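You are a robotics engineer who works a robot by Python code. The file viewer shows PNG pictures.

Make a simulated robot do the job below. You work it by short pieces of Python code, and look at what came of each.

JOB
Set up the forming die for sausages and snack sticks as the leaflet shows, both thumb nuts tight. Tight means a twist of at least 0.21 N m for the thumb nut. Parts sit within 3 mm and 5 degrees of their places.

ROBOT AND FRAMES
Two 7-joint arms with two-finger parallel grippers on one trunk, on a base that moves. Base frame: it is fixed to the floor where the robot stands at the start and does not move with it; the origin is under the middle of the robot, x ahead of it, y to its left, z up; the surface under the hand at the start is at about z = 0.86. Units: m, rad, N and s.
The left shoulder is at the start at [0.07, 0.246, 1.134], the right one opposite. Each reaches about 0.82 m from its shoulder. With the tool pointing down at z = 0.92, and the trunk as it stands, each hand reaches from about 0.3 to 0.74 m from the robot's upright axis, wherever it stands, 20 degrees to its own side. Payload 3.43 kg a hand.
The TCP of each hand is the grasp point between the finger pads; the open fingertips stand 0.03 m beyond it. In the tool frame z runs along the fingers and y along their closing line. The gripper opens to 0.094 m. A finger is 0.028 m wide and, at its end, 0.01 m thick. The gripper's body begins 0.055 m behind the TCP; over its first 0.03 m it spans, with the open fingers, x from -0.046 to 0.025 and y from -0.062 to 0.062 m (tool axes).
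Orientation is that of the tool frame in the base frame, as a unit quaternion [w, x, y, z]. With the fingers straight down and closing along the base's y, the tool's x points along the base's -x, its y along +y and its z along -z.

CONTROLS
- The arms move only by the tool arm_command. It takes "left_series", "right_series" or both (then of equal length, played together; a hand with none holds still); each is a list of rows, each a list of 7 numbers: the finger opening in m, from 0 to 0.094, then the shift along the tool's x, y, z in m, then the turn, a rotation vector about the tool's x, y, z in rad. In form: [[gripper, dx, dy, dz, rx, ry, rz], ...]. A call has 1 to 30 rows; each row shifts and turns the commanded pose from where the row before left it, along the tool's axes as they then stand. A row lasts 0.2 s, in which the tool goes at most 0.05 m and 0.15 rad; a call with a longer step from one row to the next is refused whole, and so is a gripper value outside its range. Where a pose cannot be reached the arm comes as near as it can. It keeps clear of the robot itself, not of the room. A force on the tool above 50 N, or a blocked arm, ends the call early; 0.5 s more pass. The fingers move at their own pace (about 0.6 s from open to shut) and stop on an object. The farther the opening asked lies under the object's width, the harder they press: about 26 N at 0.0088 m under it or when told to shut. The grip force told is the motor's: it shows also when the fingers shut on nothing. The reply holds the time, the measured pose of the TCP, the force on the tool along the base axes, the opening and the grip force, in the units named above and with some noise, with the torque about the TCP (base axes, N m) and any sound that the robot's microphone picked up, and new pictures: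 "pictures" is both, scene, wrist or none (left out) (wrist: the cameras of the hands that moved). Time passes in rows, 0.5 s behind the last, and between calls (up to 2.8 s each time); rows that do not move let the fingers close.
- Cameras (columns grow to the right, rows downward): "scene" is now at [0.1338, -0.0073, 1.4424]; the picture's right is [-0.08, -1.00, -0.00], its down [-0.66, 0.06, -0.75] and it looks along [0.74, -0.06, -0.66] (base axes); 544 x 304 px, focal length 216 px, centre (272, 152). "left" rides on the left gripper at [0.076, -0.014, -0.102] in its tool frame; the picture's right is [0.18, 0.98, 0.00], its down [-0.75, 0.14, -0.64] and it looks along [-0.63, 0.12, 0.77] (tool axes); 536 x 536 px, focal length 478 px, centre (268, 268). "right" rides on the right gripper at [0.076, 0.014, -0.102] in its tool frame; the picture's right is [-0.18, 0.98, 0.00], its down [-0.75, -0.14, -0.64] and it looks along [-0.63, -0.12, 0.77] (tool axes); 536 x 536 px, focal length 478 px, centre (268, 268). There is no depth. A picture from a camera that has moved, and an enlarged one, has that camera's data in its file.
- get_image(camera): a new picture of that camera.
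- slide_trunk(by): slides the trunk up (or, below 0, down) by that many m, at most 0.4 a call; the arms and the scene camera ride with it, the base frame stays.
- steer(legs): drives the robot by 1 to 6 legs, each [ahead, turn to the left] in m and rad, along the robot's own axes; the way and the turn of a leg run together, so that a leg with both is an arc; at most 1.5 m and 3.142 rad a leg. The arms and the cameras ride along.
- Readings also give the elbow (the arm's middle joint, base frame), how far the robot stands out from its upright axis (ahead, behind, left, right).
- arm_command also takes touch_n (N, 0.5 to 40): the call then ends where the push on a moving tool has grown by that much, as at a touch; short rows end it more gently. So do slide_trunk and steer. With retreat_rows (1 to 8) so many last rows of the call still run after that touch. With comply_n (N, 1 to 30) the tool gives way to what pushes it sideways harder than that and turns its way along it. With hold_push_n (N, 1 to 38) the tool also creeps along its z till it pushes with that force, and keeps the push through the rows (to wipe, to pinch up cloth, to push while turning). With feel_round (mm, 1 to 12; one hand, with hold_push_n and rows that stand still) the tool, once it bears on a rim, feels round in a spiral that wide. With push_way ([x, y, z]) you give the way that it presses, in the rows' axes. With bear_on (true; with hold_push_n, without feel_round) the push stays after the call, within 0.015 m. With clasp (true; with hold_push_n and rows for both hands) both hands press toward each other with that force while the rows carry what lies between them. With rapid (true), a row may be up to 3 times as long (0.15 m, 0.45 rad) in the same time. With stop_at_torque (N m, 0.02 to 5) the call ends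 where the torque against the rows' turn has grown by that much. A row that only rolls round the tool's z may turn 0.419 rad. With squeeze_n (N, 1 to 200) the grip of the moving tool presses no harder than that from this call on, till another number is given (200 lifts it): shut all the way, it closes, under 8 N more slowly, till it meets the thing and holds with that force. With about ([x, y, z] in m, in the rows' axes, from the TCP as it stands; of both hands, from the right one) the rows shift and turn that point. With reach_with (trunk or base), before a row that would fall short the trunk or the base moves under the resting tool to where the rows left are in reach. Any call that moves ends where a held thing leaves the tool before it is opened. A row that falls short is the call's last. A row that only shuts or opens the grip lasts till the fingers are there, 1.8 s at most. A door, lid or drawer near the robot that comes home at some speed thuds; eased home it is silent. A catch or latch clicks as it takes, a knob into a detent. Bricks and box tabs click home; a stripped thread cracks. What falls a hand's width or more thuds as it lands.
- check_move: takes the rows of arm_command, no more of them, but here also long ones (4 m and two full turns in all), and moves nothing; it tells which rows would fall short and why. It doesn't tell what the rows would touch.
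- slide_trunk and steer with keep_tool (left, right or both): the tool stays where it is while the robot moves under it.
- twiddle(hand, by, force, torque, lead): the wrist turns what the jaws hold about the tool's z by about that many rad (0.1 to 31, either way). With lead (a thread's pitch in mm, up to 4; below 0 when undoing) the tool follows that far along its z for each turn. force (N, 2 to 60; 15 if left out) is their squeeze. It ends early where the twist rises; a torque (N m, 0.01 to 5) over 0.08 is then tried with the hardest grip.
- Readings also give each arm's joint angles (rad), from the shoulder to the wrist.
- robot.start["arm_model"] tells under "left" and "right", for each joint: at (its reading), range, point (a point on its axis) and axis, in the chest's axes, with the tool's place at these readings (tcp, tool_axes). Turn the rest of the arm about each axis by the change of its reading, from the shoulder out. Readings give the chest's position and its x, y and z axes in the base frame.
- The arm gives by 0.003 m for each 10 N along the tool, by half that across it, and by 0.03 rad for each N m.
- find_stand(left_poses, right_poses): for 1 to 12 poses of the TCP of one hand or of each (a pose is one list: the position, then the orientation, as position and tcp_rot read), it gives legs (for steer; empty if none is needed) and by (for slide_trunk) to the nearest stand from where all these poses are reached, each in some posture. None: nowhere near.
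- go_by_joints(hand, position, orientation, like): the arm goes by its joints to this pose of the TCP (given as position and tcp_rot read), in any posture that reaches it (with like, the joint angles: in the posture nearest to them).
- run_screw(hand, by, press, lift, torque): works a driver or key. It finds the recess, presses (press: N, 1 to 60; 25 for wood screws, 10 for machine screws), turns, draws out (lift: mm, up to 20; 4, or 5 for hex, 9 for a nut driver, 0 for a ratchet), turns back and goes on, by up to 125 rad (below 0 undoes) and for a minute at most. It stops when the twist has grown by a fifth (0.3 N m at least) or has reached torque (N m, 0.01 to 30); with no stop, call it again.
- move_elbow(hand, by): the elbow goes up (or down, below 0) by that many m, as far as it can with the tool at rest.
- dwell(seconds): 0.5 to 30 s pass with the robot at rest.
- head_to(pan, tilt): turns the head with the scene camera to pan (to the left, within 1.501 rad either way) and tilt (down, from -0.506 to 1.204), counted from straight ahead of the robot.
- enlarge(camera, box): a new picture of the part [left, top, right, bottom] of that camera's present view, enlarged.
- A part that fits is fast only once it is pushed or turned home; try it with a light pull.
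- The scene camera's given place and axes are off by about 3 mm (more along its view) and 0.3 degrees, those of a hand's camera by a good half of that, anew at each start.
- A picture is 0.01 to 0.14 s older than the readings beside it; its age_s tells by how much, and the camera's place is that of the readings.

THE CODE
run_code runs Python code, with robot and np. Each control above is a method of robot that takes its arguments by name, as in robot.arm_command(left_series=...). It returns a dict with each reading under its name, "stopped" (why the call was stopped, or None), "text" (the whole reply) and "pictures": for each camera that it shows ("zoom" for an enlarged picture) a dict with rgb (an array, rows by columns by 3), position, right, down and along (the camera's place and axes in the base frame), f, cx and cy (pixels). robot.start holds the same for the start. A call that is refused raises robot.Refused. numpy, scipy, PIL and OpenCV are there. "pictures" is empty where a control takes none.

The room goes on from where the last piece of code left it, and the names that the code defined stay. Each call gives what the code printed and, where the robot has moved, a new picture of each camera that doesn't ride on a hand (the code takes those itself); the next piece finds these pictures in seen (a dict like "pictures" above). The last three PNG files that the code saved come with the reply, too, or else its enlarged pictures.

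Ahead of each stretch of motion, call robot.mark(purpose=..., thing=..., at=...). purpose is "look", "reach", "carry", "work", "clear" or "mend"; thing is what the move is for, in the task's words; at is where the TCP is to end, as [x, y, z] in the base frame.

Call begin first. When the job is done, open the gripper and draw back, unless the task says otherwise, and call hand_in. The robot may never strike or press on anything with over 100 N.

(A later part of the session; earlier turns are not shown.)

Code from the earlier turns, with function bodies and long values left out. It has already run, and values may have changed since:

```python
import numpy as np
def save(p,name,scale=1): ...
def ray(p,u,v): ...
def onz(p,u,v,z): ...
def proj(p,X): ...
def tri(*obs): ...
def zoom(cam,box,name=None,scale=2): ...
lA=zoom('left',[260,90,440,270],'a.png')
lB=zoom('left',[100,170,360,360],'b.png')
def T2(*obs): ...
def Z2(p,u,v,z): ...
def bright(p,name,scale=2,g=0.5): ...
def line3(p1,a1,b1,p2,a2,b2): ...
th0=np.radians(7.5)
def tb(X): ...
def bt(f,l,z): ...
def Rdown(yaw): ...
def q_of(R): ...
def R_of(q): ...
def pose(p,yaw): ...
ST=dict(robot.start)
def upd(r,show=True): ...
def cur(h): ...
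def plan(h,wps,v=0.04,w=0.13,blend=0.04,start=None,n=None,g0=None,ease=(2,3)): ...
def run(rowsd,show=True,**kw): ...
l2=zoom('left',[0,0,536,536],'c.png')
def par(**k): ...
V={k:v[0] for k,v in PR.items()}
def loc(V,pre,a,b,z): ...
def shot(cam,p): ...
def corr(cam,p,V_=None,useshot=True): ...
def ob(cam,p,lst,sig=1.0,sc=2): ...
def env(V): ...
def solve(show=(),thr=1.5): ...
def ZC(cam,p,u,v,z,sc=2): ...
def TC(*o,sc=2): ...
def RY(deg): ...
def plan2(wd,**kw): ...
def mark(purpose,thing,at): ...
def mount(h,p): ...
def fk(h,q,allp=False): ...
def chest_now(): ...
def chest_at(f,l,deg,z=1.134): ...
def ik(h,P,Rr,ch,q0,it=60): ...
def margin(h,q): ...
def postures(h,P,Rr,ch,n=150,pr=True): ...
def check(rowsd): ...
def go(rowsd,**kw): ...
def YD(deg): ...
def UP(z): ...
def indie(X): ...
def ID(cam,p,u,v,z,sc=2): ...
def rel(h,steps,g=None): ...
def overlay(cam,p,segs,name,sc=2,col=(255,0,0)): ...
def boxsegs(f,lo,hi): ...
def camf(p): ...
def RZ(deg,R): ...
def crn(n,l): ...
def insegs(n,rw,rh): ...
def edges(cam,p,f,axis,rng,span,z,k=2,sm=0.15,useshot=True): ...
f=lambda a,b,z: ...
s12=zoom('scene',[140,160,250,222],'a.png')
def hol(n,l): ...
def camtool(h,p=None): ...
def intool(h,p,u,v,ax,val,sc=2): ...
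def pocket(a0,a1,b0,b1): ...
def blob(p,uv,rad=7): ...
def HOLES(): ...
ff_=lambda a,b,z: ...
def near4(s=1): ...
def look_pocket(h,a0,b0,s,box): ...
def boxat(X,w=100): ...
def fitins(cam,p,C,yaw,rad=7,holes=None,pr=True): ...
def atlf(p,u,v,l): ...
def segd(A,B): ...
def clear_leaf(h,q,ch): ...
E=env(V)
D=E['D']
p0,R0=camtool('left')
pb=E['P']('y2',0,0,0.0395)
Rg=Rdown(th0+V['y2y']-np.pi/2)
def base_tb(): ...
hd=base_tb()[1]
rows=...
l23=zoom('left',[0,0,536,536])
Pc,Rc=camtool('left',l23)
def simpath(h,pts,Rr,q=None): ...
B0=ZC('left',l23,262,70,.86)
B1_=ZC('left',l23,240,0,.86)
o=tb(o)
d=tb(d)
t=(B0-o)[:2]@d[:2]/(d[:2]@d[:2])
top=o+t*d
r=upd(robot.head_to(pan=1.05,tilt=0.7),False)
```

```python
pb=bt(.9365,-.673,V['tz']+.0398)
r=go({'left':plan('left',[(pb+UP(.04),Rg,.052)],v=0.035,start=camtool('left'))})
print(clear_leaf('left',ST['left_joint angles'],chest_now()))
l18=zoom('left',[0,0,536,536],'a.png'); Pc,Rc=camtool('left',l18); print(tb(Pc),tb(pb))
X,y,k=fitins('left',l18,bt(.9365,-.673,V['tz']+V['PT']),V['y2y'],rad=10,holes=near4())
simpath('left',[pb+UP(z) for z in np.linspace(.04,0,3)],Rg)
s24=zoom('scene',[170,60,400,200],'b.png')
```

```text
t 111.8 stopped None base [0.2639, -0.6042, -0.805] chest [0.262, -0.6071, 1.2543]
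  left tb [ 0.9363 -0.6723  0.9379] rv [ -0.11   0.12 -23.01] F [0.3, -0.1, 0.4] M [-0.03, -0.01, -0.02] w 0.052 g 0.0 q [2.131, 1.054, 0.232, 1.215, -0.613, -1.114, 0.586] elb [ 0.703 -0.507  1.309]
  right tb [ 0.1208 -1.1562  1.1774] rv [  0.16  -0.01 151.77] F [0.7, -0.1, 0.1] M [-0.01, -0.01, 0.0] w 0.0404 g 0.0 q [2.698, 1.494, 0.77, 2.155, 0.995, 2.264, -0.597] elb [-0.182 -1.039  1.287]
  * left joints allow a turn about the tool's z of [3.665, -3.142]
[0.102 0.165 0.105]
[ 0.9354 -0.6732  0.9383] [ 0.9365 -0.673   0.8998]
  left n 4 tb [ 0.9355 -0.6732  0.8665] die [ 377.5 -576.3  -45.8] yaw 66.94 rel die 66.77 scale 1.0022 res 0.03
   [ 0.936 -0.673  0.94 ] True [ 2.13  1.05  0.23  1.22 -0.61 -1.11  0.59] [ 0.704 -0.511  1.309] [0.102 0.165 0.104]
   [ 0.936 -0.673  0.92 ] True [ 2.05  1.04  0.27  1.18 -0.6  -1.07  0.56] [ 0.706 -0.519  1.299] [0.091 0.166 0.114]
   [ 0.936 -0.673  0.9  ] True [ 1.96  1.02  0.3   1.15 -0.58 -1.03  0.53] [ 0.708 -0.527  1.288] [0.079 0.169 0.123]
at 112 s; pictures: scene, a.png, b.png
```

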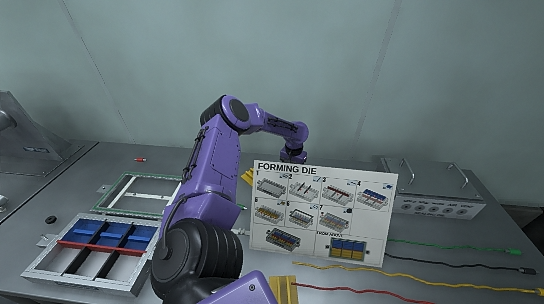

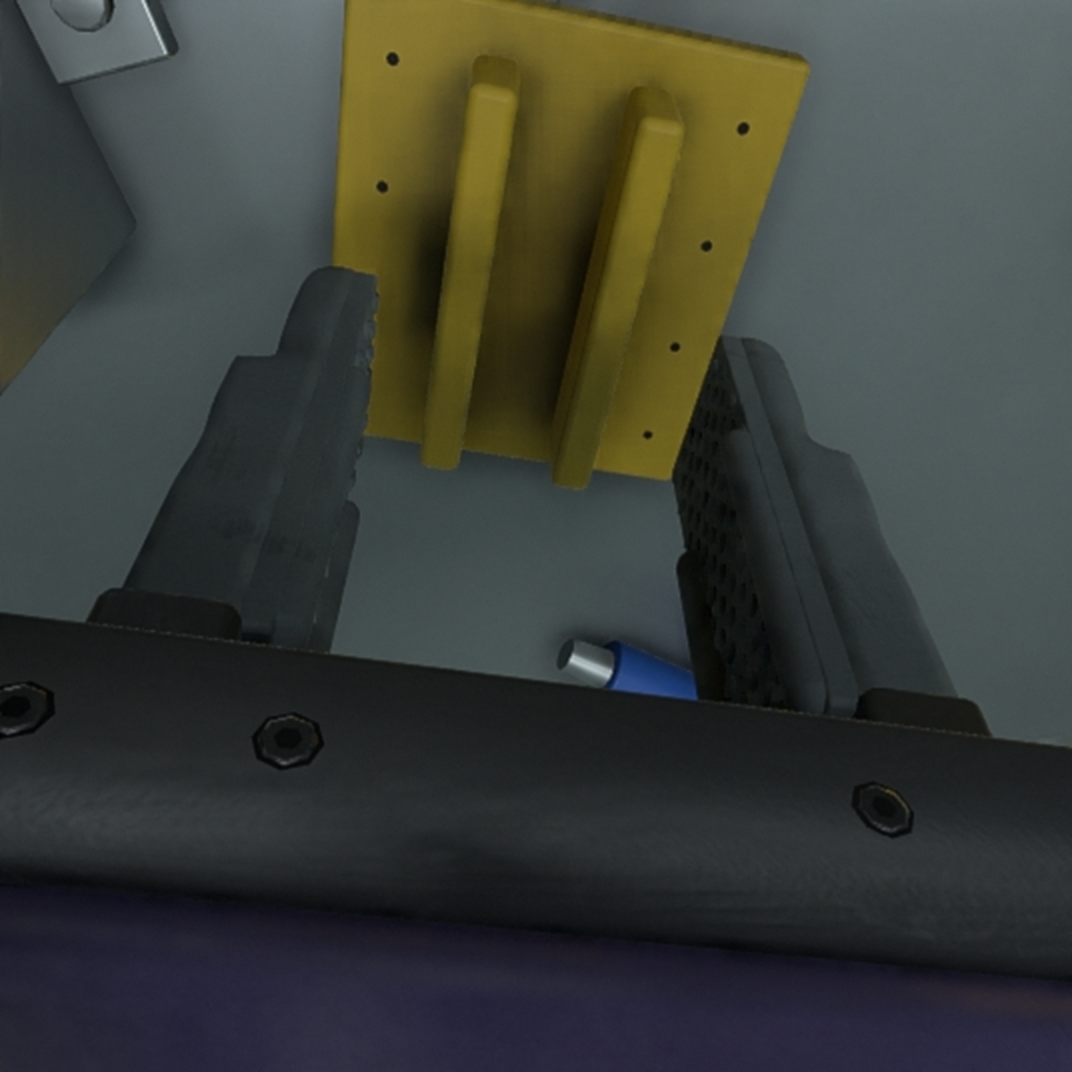

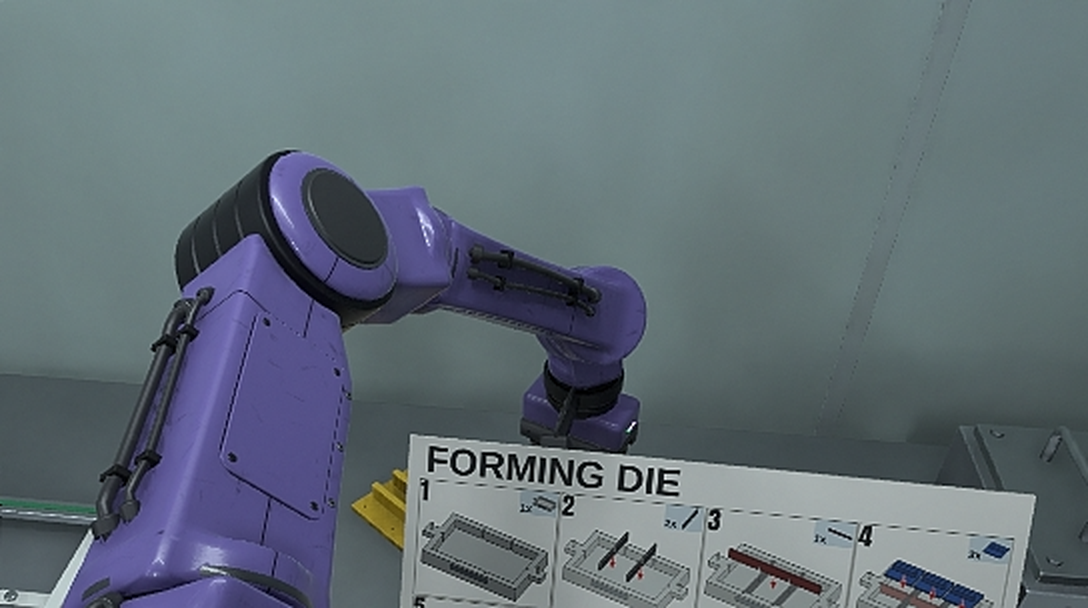

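```python
pb=np.array([X[0],X[1],V['tz']+0.0400]); Rg=Rdown(th0+y-np.pi/2)
r=go({'left':plan('left',[(pb,Rg,.046)],v=0.018,start=(Pc,Rc))+[[0,0,0,0,0,0,0]]},squeeze_n=7)
l19=zoom('left',[0,0,536,536],'a.png'); Pc,Rc=camtool('left',l19); print(tb(Pc),tb(pb))
fitins('left',l19,X,y,holes=near4()); print(clear_leaf('left',ST['left_joint angles'],chest_now()))
gz=Pc[2]-V['tz']
for b_ in (-.098,0):
  for yw in (90,-90):
    tgt=D(-.0432,b_,0.006+gz); Rt=YD(yw)
    w=[(Pc+UP(.05),Rc,0),(bt(.93,-.62,1.03),Rc,0),(bt(.88,-.38,1.04),RY((-23*2+yw)/3),0),(tgt+UP(.05),Rt,0),(tgt,Rt,0)]
    print(b_,yw,check({'left':plan('left',w+[(tgt-UP(.04),Rt,0)],start=(Pc,Rc))}))
```

```text
t 114.2 stopped None base [0.2639, -0.6042, -0.805] chest [0.2619, -0.607, 1.2543]
  left tb [ 0.9366 -0.6719  0.8994] rv [  0.11  -0.12 -23.01] F [-0.5, 0.2, 0.4] M [0.06, 0.0, -0.01] w 0.0346 g 7.9 q [1.97, 1.019, 0.281, 1.154, -0.581, -1.018, 0.525] elb [ 0.71  -0.529  1.29 ]
  right tb [ 0.1207 -1.156   1.1774] rv [  0.16  -0.01 151.77] F [0.2, -0.1, 0.1] M [-0.01, -0.03, -0.01] w 0.0404 g 0.1 q [2.698, 1.492, 0.77, 2.155, 0.995, 2.264, -0.597] elb [-0.182 -1.039  1.287]
  * left joints allow a turn about the tool's z of [3.665, -3.142]
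[ 0.9341 -0.6729  0.8995] [ 0.9355 -0.6732  0.9   ]
  left n 4 tb [ 0.9344 -0.6731  0.8665] die [ 376.4 -576.3  -45.8] yaw 67.02 rel die 66.85 scale 1.0014 res 0.04
[0.079 0.168 0.123]
-0.098 90 every row is in reach
-0.098 -90 left hand would fall short: row 20, 21, 22, 23, 24 (row 20: joint 1, 7 at its end (1 is at the shoulder); short by 0.011 m and 0.017 rad; another posture of the arm reaches the last pose; with reach_with the robot looks for a place from which the rows are in reach)
0 90 every row is in reach
0 -90 left hand would fall short: row 21, 22, 23, 24, 26 (row 21: joint 1, 7 at its end (1 is at the shoulder); short by 0.014 m and 0.035 rad; another posture of the arm reaches the last pose; with reach_with the robot looks for a place from which the rows are in reach)
at 114 s; pictures: scene, a.png
```

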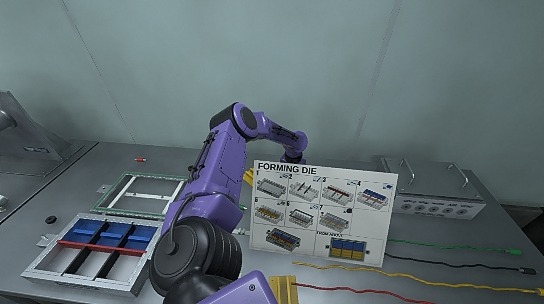

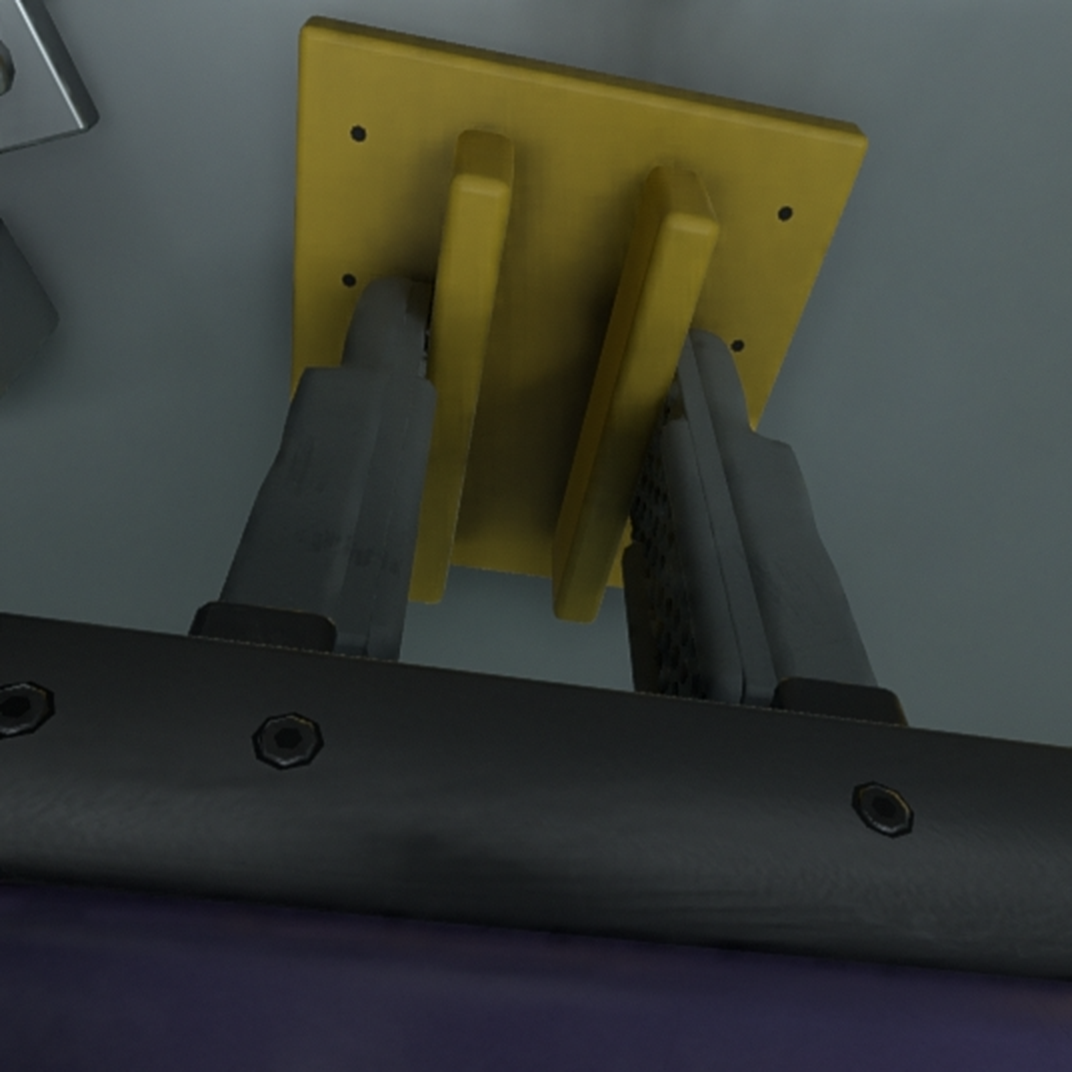

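```python
tgt=D(-.0425,0.0003,0.007+gz); Rt=YD(90)
w=[(Pc+UP(.05),Rc,0),(bt(.93,-.62,1.03),Rc,0),(bt(.88,-.38,1.04),RY(15),0),(tgt+UP(.05),RZ(-2,Rt),0),(tgt,Rt,0)]
mark('carry','yellow snack stick insert',tgt-UP(.042))
rows=plan('left',w,v=0.04,w=0.13,blend=[.03,.08,.1,.035],start=((Pc+pb)/2,Rg)); print(len(rows))
r=go({'left':rows})
l20,s20,C=look_pocket('left',0,0,1,boxat(D(-.043,0)))
```

```text
25
t 119.8 stopped None base [0.2639, -0.6042, -0.805] chest [0.2622, -0.6074, 1.2551]
  left tb [ 0.5145 -0.0988  0.9595] rv [ 0.36 -0.41 90.36] F [0.4, -0.2, -1.2] M [-0.01, -0.02, -0.01] w 0.0346 g 7.5 q [2.527, 1.398, -2.105, 1.651, 1.836, -1.349, -0.176] elb [ 0.653 -0.373  1.286]
  right tb [ 0.1203 -1.1565  1.1774] rv [  0.16  -0.01 151.77] F [-0.3, 0.5, -0.8] M [0.01, 0.01, -0.01] w 0.0404 g 0.2 q [2.698, 1.494, 0.768, 2.155, 0.993, 2.264, -0.595] elb [-0.183 -1.038  1.284]
  * left joints allow a turn about the tool's z of [2.793, -3.142]
tcp [-42.3689  -1.579   46.6777] tilt [-0.0442  0.2529]
  left n 4 tb [ 0.5142 -0.0996  0.9261] die [-42.2  -1.4  13.7] yaw 0.44 rel die 0.27 scale 1.0009 res 0.05
  scene n 6 tb [ 0.5133 -0.0997  0.9261] die [-43.   -1.5  13.7] yaw 0.68 rel die 0.51 scale 1.0030 res 0.11
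at 120 s; pictures: scene, b.png, a.png
```

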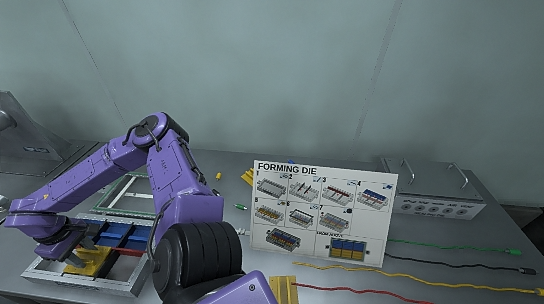

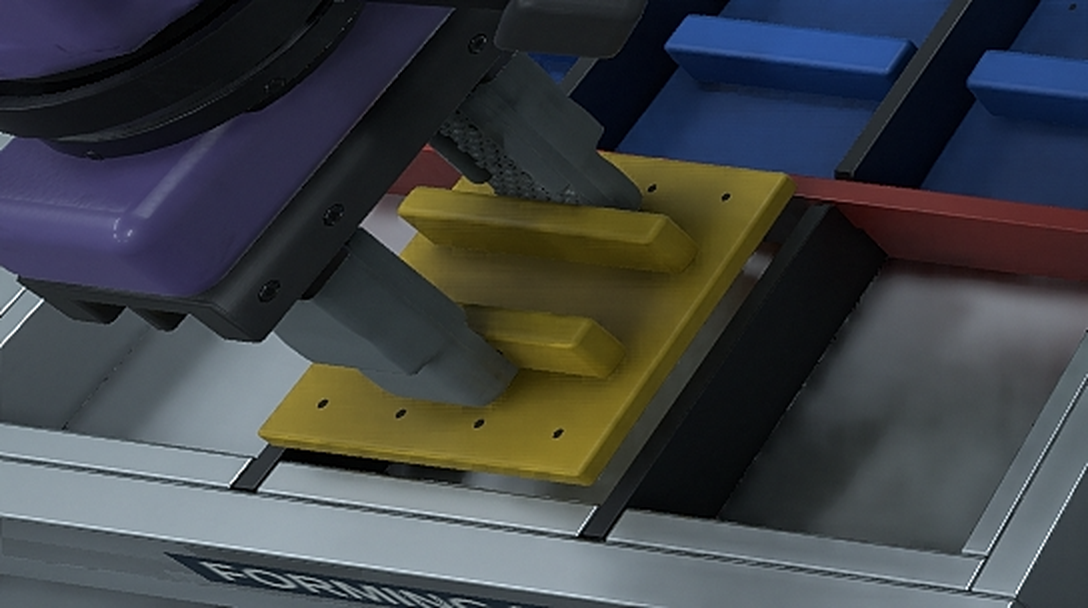

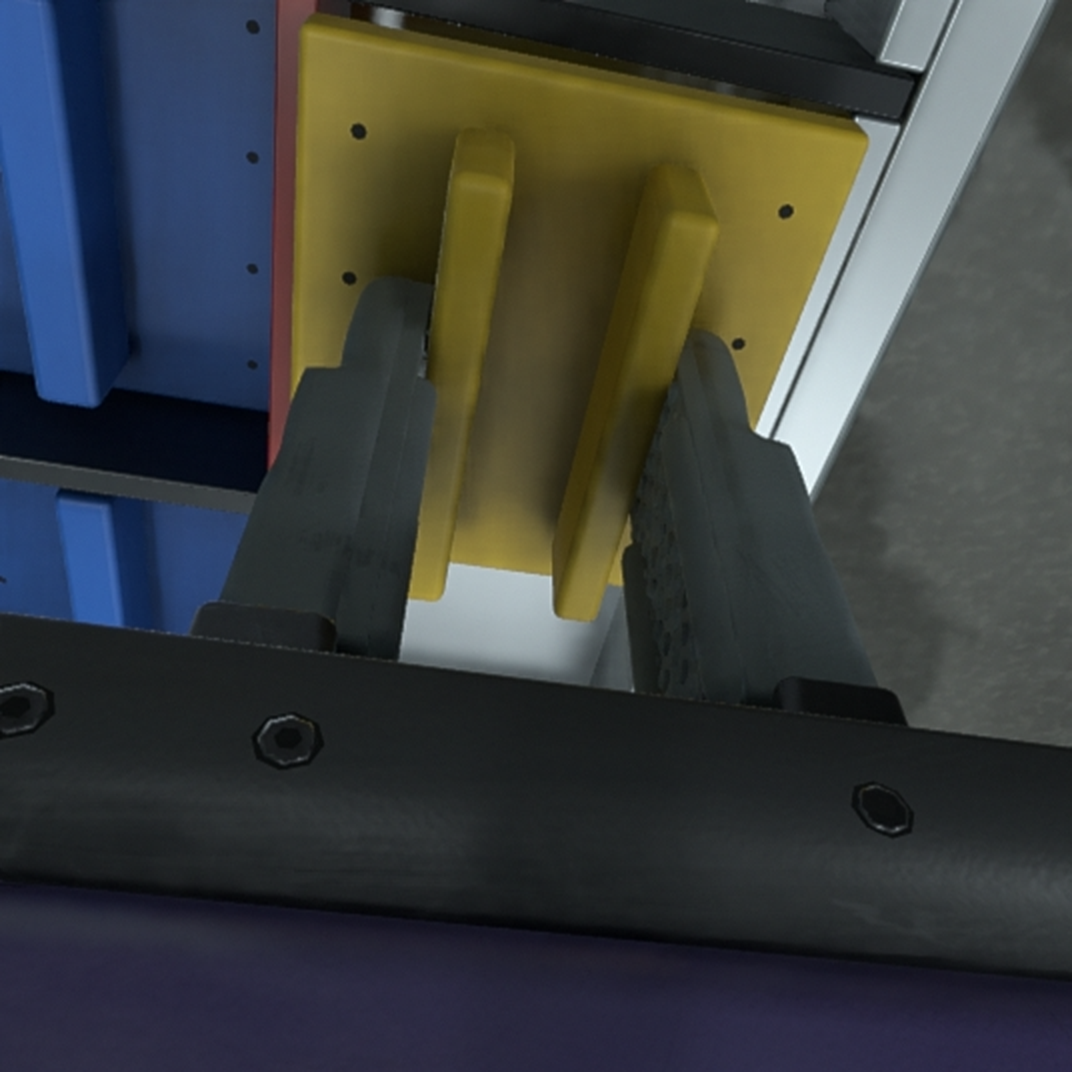

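```python
print('hand: red back',edges('left',l20,D,0,(1,9),(-40,-10),-2,1),edges('left',l20,D,0,(1,9),(0,35),-2,1),'front seam',edges('left',l20,D,0,(-96,-87),(-30,20),0),'outer',edges('left',l20,D,0,(-108,-100),(-55,-30),0,1),edges('left',l20,D,0,(-108,-100),(0,30),0,1),'blackR',edges('left',l20,D,1,(-57,-42),(-70,-50),-2,3),'blackL',edges('left',l20,D,1,(42,57),(15,50),-2))
print('scene: red',edges('scene',s20,D,0,(-5,7),(-95,-60),-2),'seam F',edges('scene',s20,D,0,(-96,-87),(20,90),0),edges('scene',s20,D,0,(-96,-87),(-130,-60),0),'blackR',edges('scene',s20,D,1,(-56,-43),(-75,-25),-2,3),'seam R',edges('scene',s20,D,1,(-156,-149),(-80,-50),0,2))
```

```text
hand: red back [(3.5, 71)] [(3.3, 79)] front seam [(-90.6, 249), (-89.7, 273)] outer [(-102.6, 162)] [(-102.3, 189)] blackR [(-46.1, 59), (-44.6, 90), (-42.9, 65)] blackL [(45.2, 106), (51.0, 35)]
scene: red [(-3.0, 121), (2.8, 107)] seam F [(-92.7, 234), (-91.5, 329)] [(-92.7, 158), (-91.5, 275)] blackR [(-52.5, 12), (-46.5, 83), (-45.5, 9)] seam R [(-153.0, 312), (-152.3, 192)]
at 120 s; pictures: none, as the robot has not moved
```

```python
r=run({'left':rel('left',[(-0.15,1.3,-2,-0.006),(0,0,-3),(0,0,-3)]+[(0,0,-5)]*6+[(0,0,-3.5),(0,0,-1.5),(0,0,-1)])},touch_n=4)
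l21=zoom('left',[0,0,536,536],'a.png'); print(indie(camtool('left',l21)[0]),(gz-V['FD'])*1000)
```

```text
t 122.7 stopped stopped in row 12 (left hand): the force on the tool changed by as much as was asked; the commanded pose now lies on the row's line, as far along as the tool got base [0.2639, -0.6042, -0.805] chest [0.2623, -0.6072, 1.2551]
  left tb [ 0.5133 -0.0962  0.9179] rv [ 0.24 -0.27 90.04] F [0.2, 0.3, -1.1] M [0.01, 0.01, 0.02] w 0.0346 g 7.8 q [2.545, 1.473, -2.051, 1.588, 1.843, -1.264, -0.211] elb [ 0.648 -0.362  1.263]
  right tb [ 0.1203 -1.1564  1.1774] rv [  0.16  -0.01 151.77] F [-0.3, -0.3, 1.6] M [-0.03, -0.01, 0.02] w 0.0404 g 0.0 q [2.698, 1.494, 0.768, 2.155, 0.993, 2.264, -0.595] elb [-0.183 -1.038  1.284]
  * left joints allow a turn about the tool's z of [2.793, -3.142]
  * stopped in row 12 (left hand) the force on the tool changed by as much as was asked; the commanded pose now lies on the row's line, as far along as the tool got
[-42.8719   0.5643   5.9408] 5.185163321728186
at 123 s; pictures: scene, a.png
```

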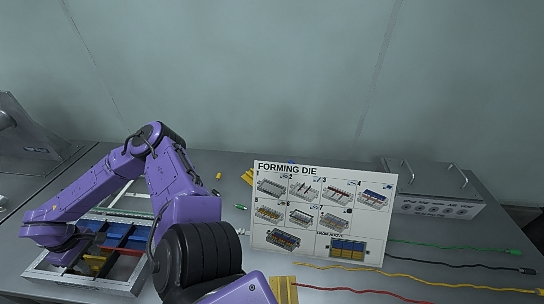

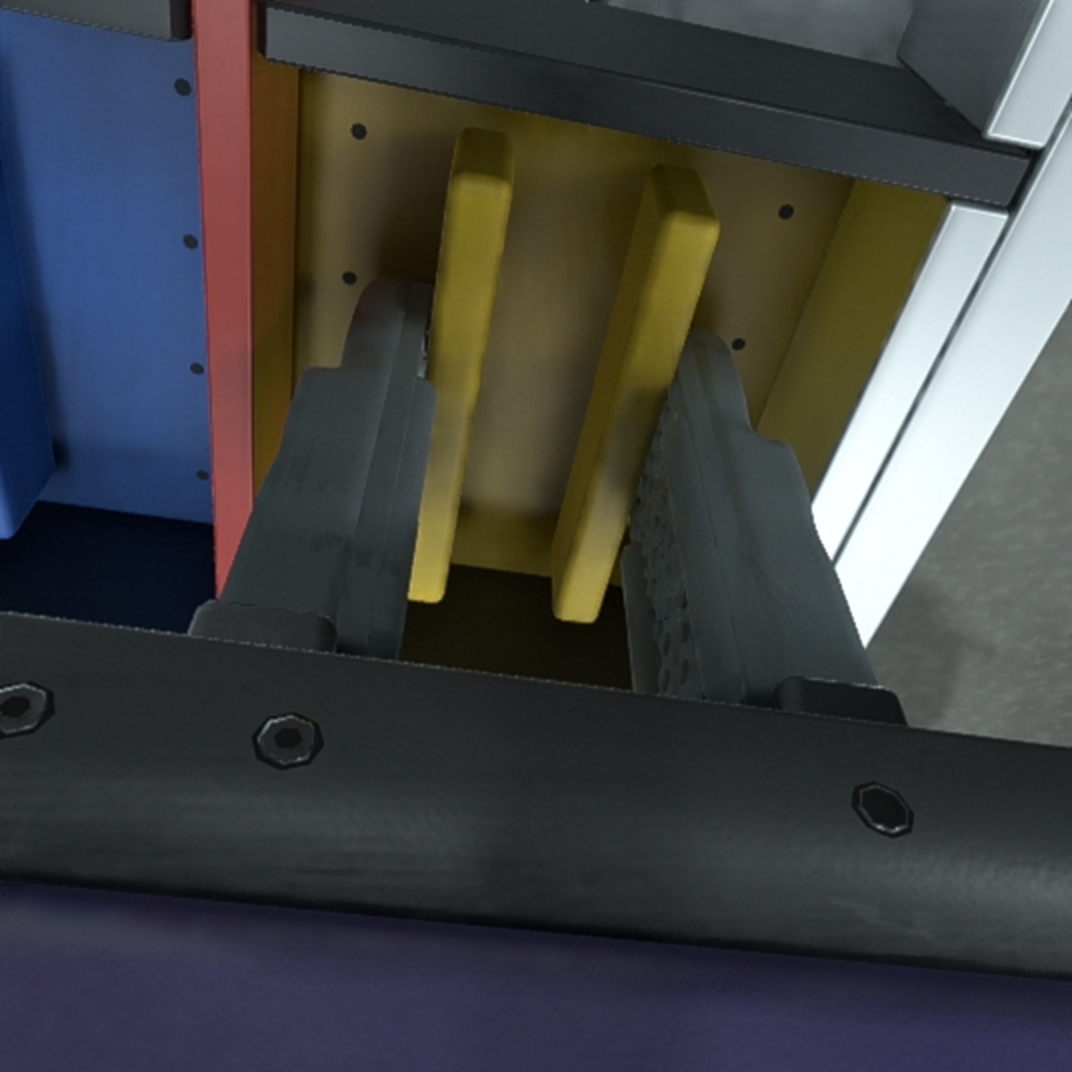

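```python
p0,R0=camtool('left'); mark('clear','yellow snack stick insert',p0+UP(.09))
r=run({'left':[[0.042,0,0,0,0,0,0]]},show=False); p0,R0=camtool('left')
pb=E['P']('y1',0,0,0.040)+bt(.001,-.002,0); Rg=Rdown(th0+V['y1y']+np.pi/2)
mark('reach','yellow snack stick insert',pb)
r=go({'left':plan('left',[(p0+UP(.10),R0,.042),(bt(.86,-.38,1.05),RY(60),.052),(pb+UP(.145),Rg,.052),(pb+UP(.09),Rg,.052)],v=0.045,blend=[.045,.1,.04],start=(p0,R0))})
print(clear_leaf('left',ST['left_joint angles'],chest_now()))
l18=zoom('left',[0,0,536,536],'a.png'); Pc,Rc=camtool('left',l18); print(tb(Pc),tb(pb))
X,y,k=fitins('left',l18,pb-UP(.04-V['PT']),V['y1y'],rad=8)
simpath('left',[pb+UP(z) for z in np.linspace(.09,0,4)],Rg)
```

```text
t 127.6 stopped None base [0.2639, -0.6042, -0.805] chest [0.2622, -0.6078, 1.2553]
  left tb [ 0.9498 -0.5068  0.992 ] rv [-0.11  0.13 51.42] F [-0.3, -0.1, -0.5] M [-0.01, 0.02, 0.03] w 0.0506 g 0.1 q [1.93, 0.457, -1.052, 1.279, 1.349, -1.258, 0.679] elb [ 0.68  -0.646  1.332]
  right tb [ 0.1202 -1.1569  1.1772] rv [  0.16  -0.01 151.77] F [0.2, 0.1, -0.2] M [0.03, 0.02, 0.02] w 0.0404 g 0.2 q [2.698, 1.494, 0.768, 2.155, 0.993, 2.262, -0.595] elb [-0.183 -1.038  1.284]
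  * left joints allow a turn about the tool's z of [3.84, -2.269]
[0.133 0.182 0.138]
[ 0.948  -0.5076  0.9919] [ 0.9481 -0.5072  0.9   ]
  left n 7 tb [ 0.947  -0.5059  0.8665] die [ 389.5 -409.1  -45.8] yaw -38.87 rel die -39.04 scale 1.0049 res 0.09
   [ 0.948 -0.507  0.99 ] True [ 1.93  0.45 -1.05  1.29  1.35 -1.25  0.67] [ 0.682 -0.648  1.329] [0.131 0.18  0.136]
   [ 0.948 -0.507  0.96 ] True [ 1.86  0.48 -1.    1.26  1.37 -1.2   0.65] [ 0.688 -0.645  1.311] [0.111 0.18  0.144]
   [ 0.948 -0.507  0.93 ] True [ 1.79  0.51 -0.95  1.22  1.38 -1.16  0.64] [ 0.692 -0.641  1.292] [0.092 0.18  0.158]
   [ 0.948 -0.507  0.9  ] True [ 1.71  0.53 -0.89  1.16  1.39 -1.12  0.63] [ 0.696 -0.636  1.271] [0.072 0.184 0.172]
at 128 s; pictures: scene, a.png
```

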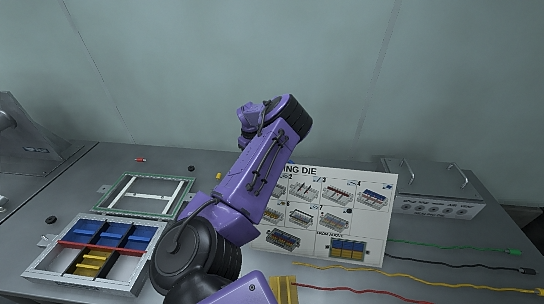

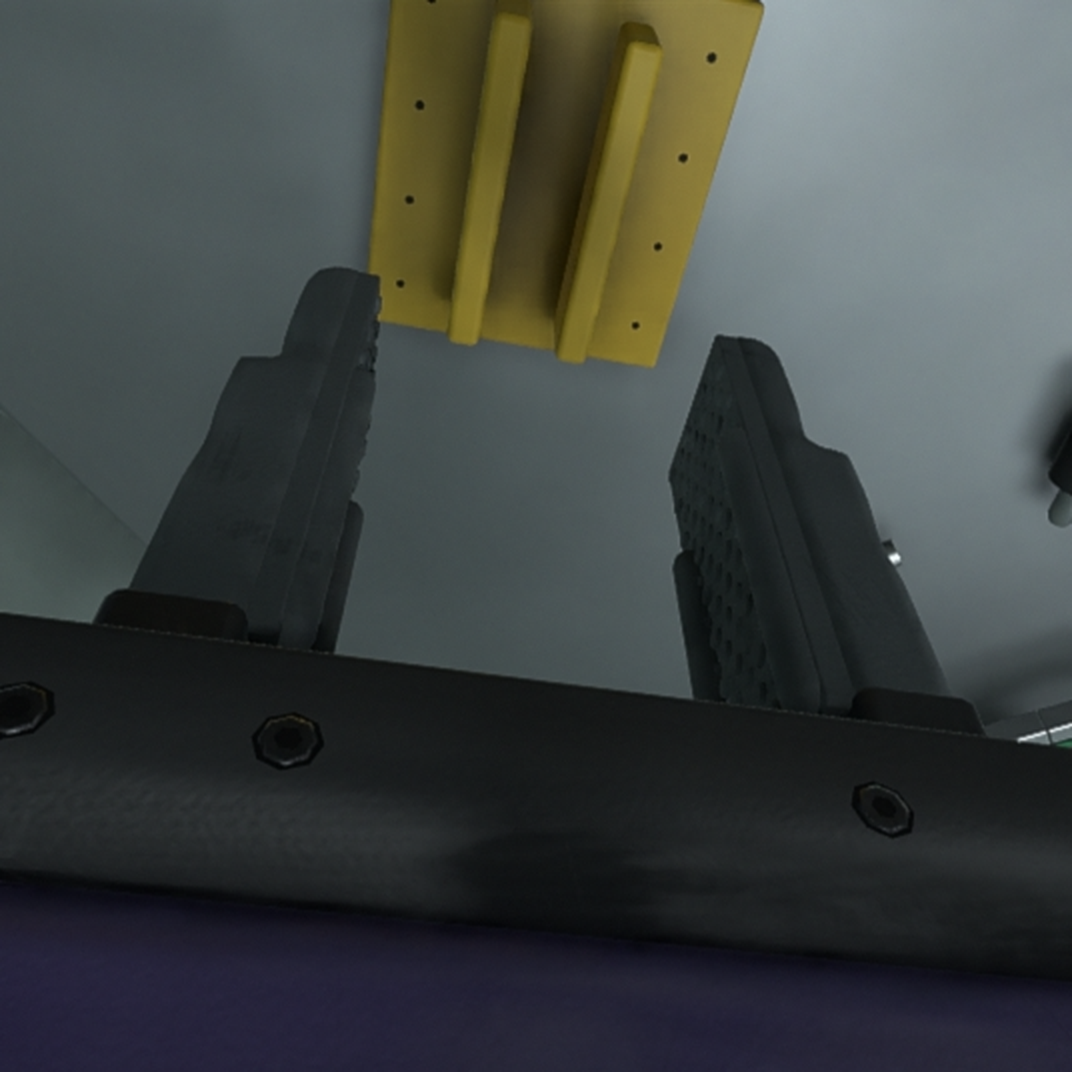

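```python
cp=np.array(corr('left',l18)['position']); X2=cp+(X-cp)/((k+1)/2)
pb=np.array([X2[0],X2[1],V['tz']+0.0405]); Rg=Rdown(th0+y+np.pi/2)
r=go({'left':plan('left',[(pb,Rg,.046)],v=0.028,start=(Pc,Rc))+[[0,0,0,0,0,0,0]]},squeeze_n=7)
l19=zoom('left',[0,0,536,536],'a.png'); Pc,Rc=camtool('left',l19); print(tb(Pc),tb(pb))
fitins('left',l19,X,y,holes=near4(-1)); print(clear_leaf('left',ST['left_joint angles'],chest_now()))
gz=Pc[2]-V['tz']
tgt=D(-.0425,-.0975,0.007+gz); Rt=YD(90)
w=[(Pc+UP(.05),Rc,0),(bt(.92,-.44,1.03),RZ(4,Rc),0),(bt(.72,-.25,1.03),RY(72),0),(tgt+UP(.05),RZ(-1,Rt),0),(tgt,Rt,0)]
print(check({'left':plan('left',w+[(tgt-UP(.04),Rt,0)],start=(Pc,Rc))}))
```

```text
t 130.2 stopped None base [0.2639, -0.6042, -0.805] chest [0.2611, -0.6067, 1.2569]
  left tb [ 0.9483 -0.5051  0.9011] rv [-0.24 -0.1  50.91] F [-0.4, -0.4, -0.2] M [0.01, -0.02, -0.03] w 0.0345 g 6.0 q [1.703, 0.536, -0.899, 1.155, 1.412, -1.134, 0.625] elb [ 0.695 -0.638  1.272]
  right tb [ 0.1201 -1.1569  1.1772] rv [  0.16  -0.01 151.77] F [0.8, -0.6, -0.3] M [0.0, 0.03, -0.01] w 0.0404 g 0.0 q [2.697, 1.496, 0.768, 2.157, 0.993, 2.26, -0.595] elb [-0.183 -1.038  1.284]
  * left joints allow a turn about the tool's z of [3.665, -2.269]
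[ 0.9488 -0.5057  0.8997] [ 0.9469 -0.5061  0.9005]
  left n 4 tb [ 0.9488 -0.5061  0.8665] die [ 391.3 -409.2  -45.8] yaw -38.93 rel die -39.10 scale 1.0004 res 0.04
[0.072 0.185 0.171]
every row is in reach
at 130 s; pictures: scene, a.png
```

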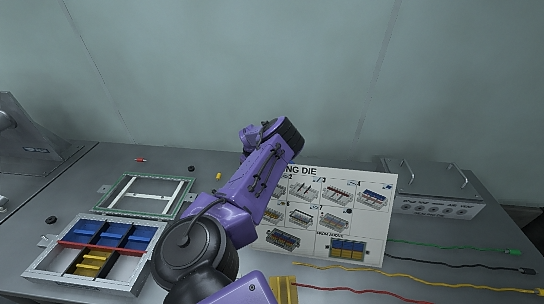

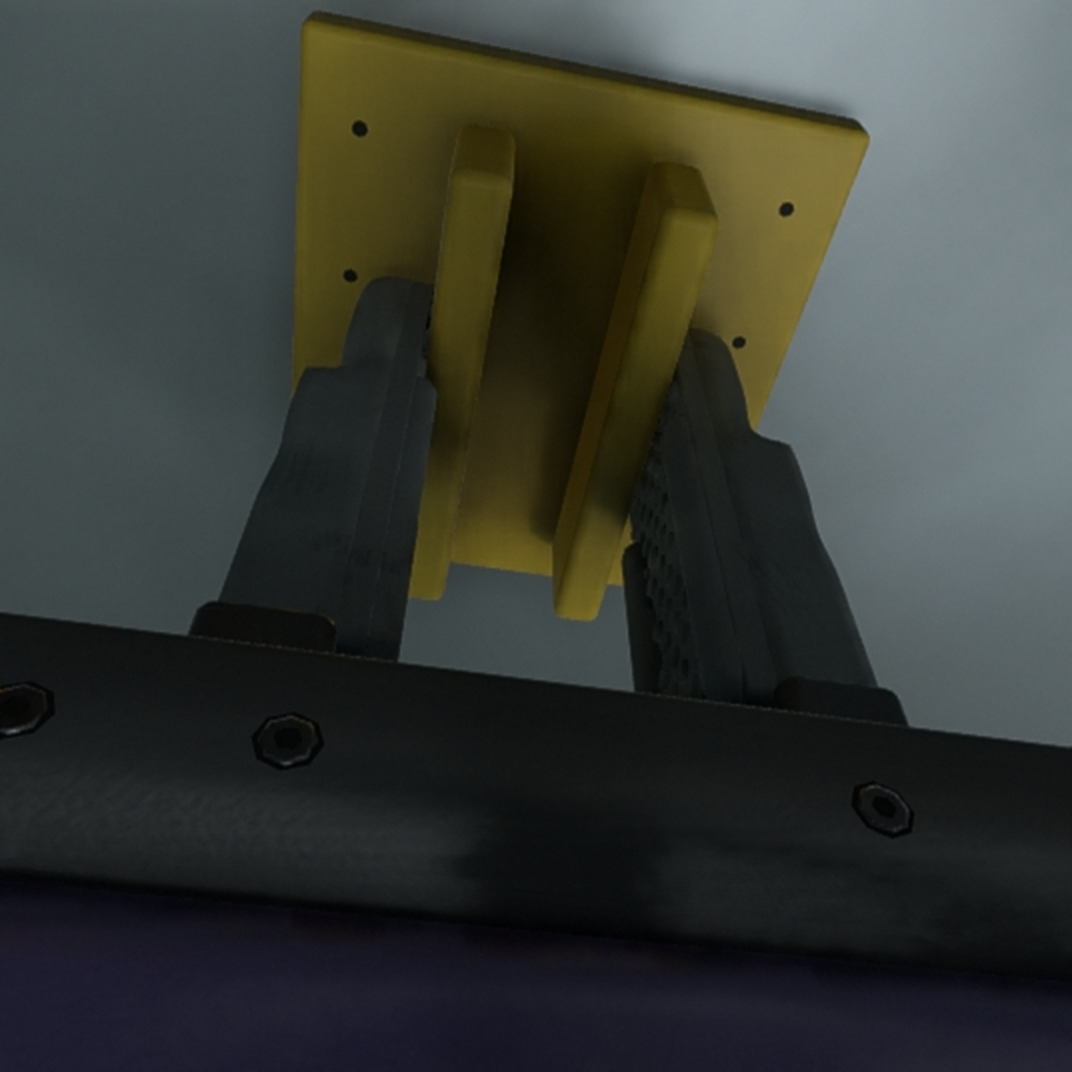

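```python
mark('carry','yellow snack stick insert',tgt-UP(.042))
r=go({'left':plan('left',w,v=0.04,w=0.13,blend=[.03,.08,.1,.035],start=((Pc+pb)/2,Rg))})
print(clear_leaf('left',ST['left_joint angles'],chest_now()))
l20,s20,C=look_pocket('left',0,0,1,boxat(D(-.043,-.098)))
print('hand: red back',edges('left',l20,D,0,(1,9),(-138,-108),-2,1),edges('left',l20,D,0,(1,9),(-98,-63),-2,1),'front seam',edges('left',l20,D,0,(-96,-87),(-128,-78),0),'outer',edges('left',l20,D,0,(-108,-100),(-150,-128),0,1),edges('left',l20,D,0,(-108,-100),(-98,-68),0,1),'wallR',edges('left',l20,D,1,(-156,-141),(-72,-55),0,4),'blackR',edges('left',l20,D,1,(-57,-42),(15,50),-2))
print('scene: seam F',edges('scene',s20,D,0,(-96,-87),(-40,30),0),edges('scene',s20,D,0,(-96,-87),(-140,-70),0),'blackR',edges('scene',s20,D,1,(-56,-43),(-90,-80),-2,3),'seam R',edges('scene',s20,D,1,(-156,-149),(-80,-30),0,2))
```

```text
t 134.7 stopped None base [0.2639, -0.6042, -0.805] chest [0.262, -0.6068, 1.2553]
  left tb [ 0.5166 -0.1932  0.9592] rv [-0.11  0.26 89.79] F [0.6, -1.0, -0.8] M [0.04, 0.0, 0.01] w 0.0345 g 6.3 q [2.423, 1.143, -1.868, 2.032, 1.796, -1.159, -0.384] elb [ 0.676 -0.426  1.33 ]
  right tb [ 0.1201 -1.1564  1.1775] rv [  0.16  -0.01 151.77] F [0.3, 0.3, 0.4] M [-0.02, 0.0, 0.01] w 0.0404 g 0.0 q [2.698, 1.494, 0.77, 2.155, 0.995, 2.264, -0.597] elb [-0.181 -1.042  1.282]
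  * left joints allow a turn about the tool's z of [2.618, -3.316]
[0.257 0.382 0.323]
tcp [-41.5144 -96.0686  45.7198] tilt [ 0.0543 -0.2234]
  left n 4 tb [ 0.5153 -0.1945  0.9249] die [-41.3 -96.4  12.6] yaw -0.29 rel die -0.47 scale 1.0011 res 0.04
  scene n 6 tb [ 0.5155 -0.1947  0.9249] die [-41.1 -96.6  12.6] yaw -0.06 rel die -0.23 scale 1.0016 res 0.13
hand: red back [(2.1, 83)] [(2.8, 58)] front seam [(-91.7, 237), (-90.8, 256)] outer [(-103.7, 178)] [(-103.5, 241)] wallR out blackR [(-52.8, 98), (-46.8, 29)]
scene: seam F [(-92.6, 266), (-91.5, 399)] [(-92.6, 248), (-91.5, 363)] blackR [(-53.0, 209), (-51.9, 163), (-45.2, 279)] seam R [(-153.0, 177), (-152.3, 139)]
at 135 s; pictures: scene, b.png, a.png
```

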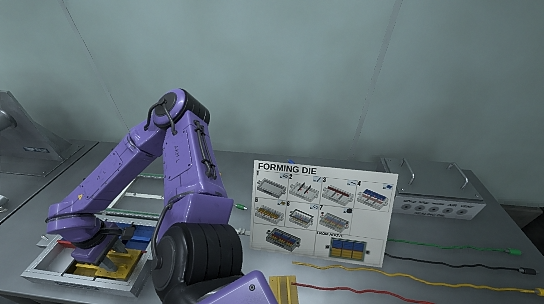

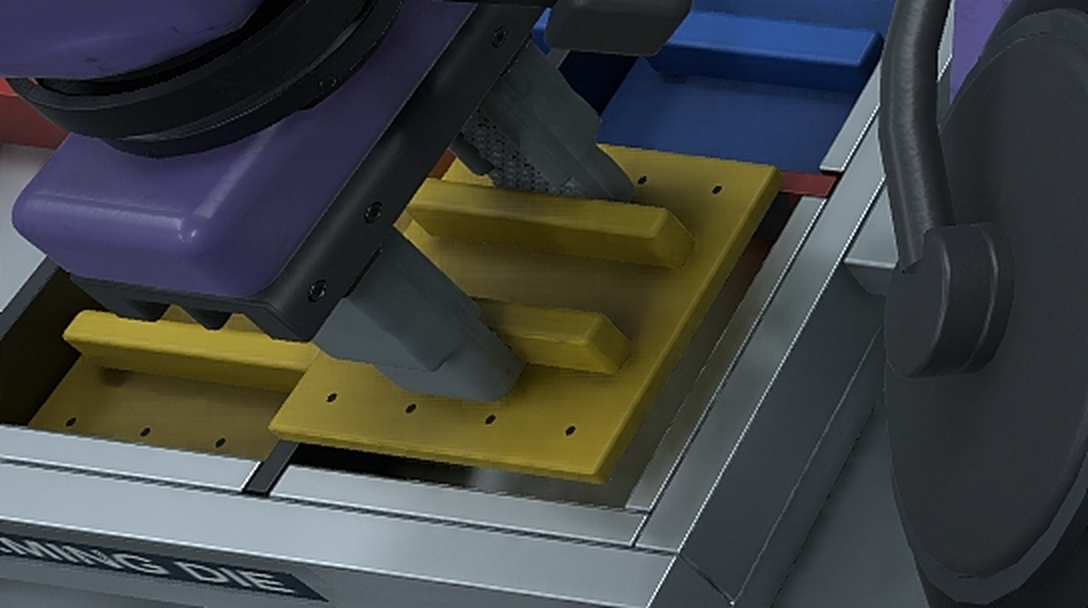

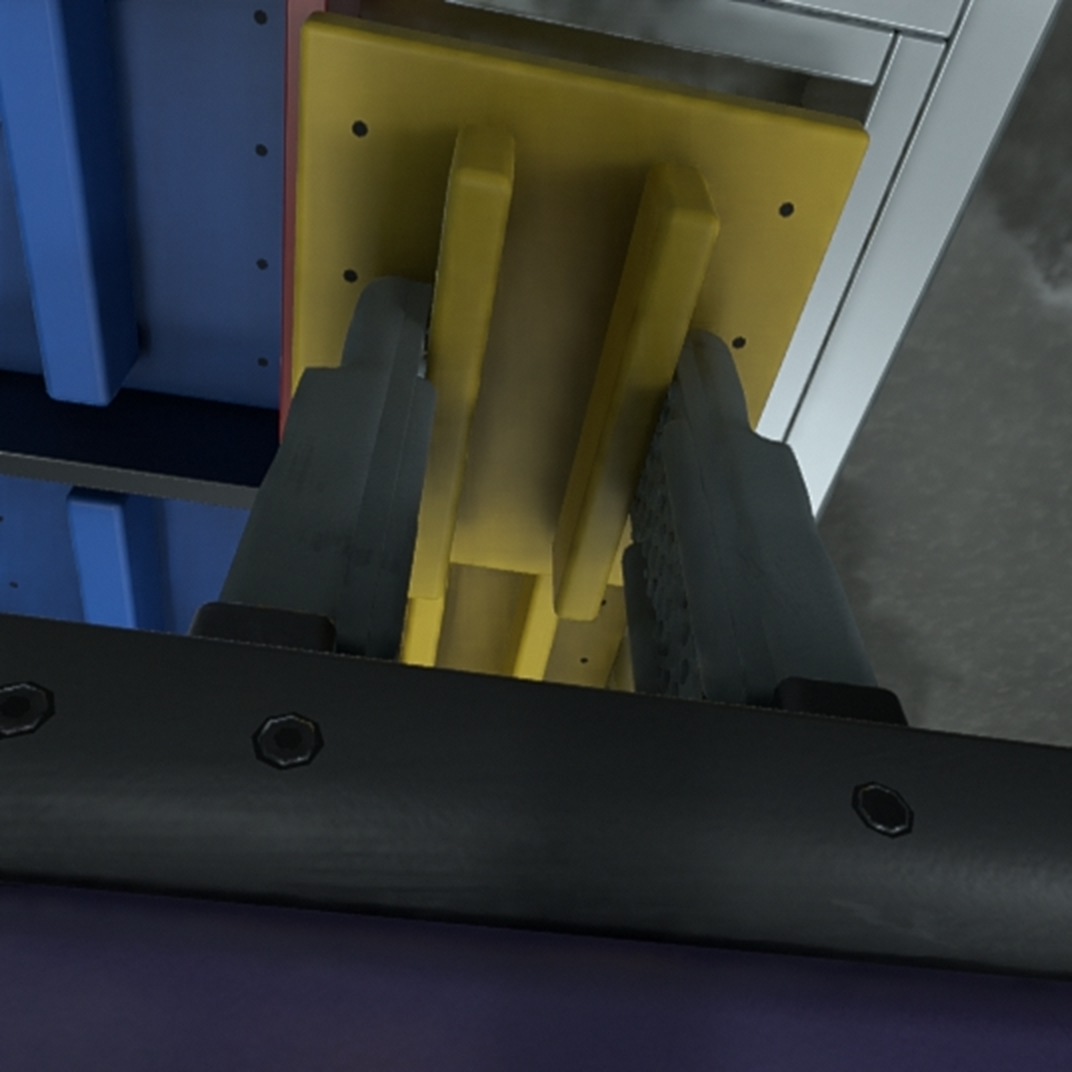

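```python
r=run({'left':rel('left',[(-2.1,-2.1,-1.5,0.003),(0,0,-2.5),(0,0,-3)]+[(0,0,-5)]*6+[(0,0,-3),(0,0,-1.5),(0,0,-1)])},touch_n=4)
l21=zoom('left',[0,0,536,536],'a.png'); print(indie(camtool('left',l21)[0]),(gz-V['FD'])*1000)
# frame details from pictures already taken
print('ear top/bottom',ZC('scene',s12,817,251,V['fz']))
o,d=ray(corr('scene',s12),821/2,269/2); o=tb(o); d=tb(d); T=ZC('scene',s12,817,251,V['fz']); print('bottom',o+d*((T-o)[:2]@d[:2])/(d[:2]@d[:2]),V['fz'],V['ff'],V['fl'],V['fy'],V['dy'])
print('hole',ZC('left',lB,908,859,V['fz']),ZC('left',lB,946,859,V['fz']),'stud',ZC('left',lA,659,450,V['dz']+.025),ZC('left',lA,732,452,V['dz']+.025),'tip',ZC('left',lA,671,458,V['dz']+.0265),ZC('left',lA,727,458,V['dz']+.0265))
print('nut',ZC('left',l2,846,116,.876),ZC('left',l2,934,122,.876))
sN=zoom('scene',boxat(bt(.643,.19,.87),90),'b.png'); sF=zoom('scene',boxat(bt(.79,0,.88),110),'c.png')
```

```text
t 137.7 stopped stopped in row 12 (left hand): the force on the tool changed by as much as was asked; the commanded pose now lies on the row's line, as far along as the tool got base [0.2639, -0.6042, -0.805] chest [0.262, -0.6072, 1.2552]
  left tb [ 0.5147 -0.1939  0.9186] rv [-0.12  0.14 89.79] F [0.5, 0.0, 0.9] M [-0.03, 0.02, 0.02] w 0.0345 g 5.8 q [2.447, 1.223, -1.801, 1.986, 1.838, -1.065, -0.454] elb [ 0.671 -0.408  1.312]
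  right tb [ 0.12   -1.1568  1.1772] rv [  0.16  -0.01 151.77] F [-0.5, 0.6, -0.2] M [0.0, -0.04, 0.01] w 0.0404 g 0.1 q [2.698, 1.494, 0.77, 2.155, 0.995, 2.264, -0.597] elb [-0.181 -1.042  1.282]
  * left joints allow a turn about the tool's z of [2.618, -3.491]
  * stopped in row 12 (left hand) the force on the tool changed by as much as was asked; the commanded pose now lies on the row's line, as far along as the tool got
[-42.5318 -98.7038   6.3503] 5.373800033098668
ear top/bottom [0.7714 0.1061 0.8859]
bottom [0.7714 0.1061 0.8764] 0.8858930901169442 0.7925551112252331 -0.09738631756144317 0.003445376682662683 0.0030213075415716478
hole [0.7922 0.0831 0.8859] [0.7916 0.0929 0.8859] stud [0.5557 0.083  0.9374] [0.5555 0.0912 0.9374] tip [0.5558 0.0841 0.9389] [0.5555 0.0903 0.9389]
nut [0.6442 0.1726 0.876 ] [0.6405 0.2034 0.876 ]
at 138 s; pictures: scene, a.png, b.png, c.png
```

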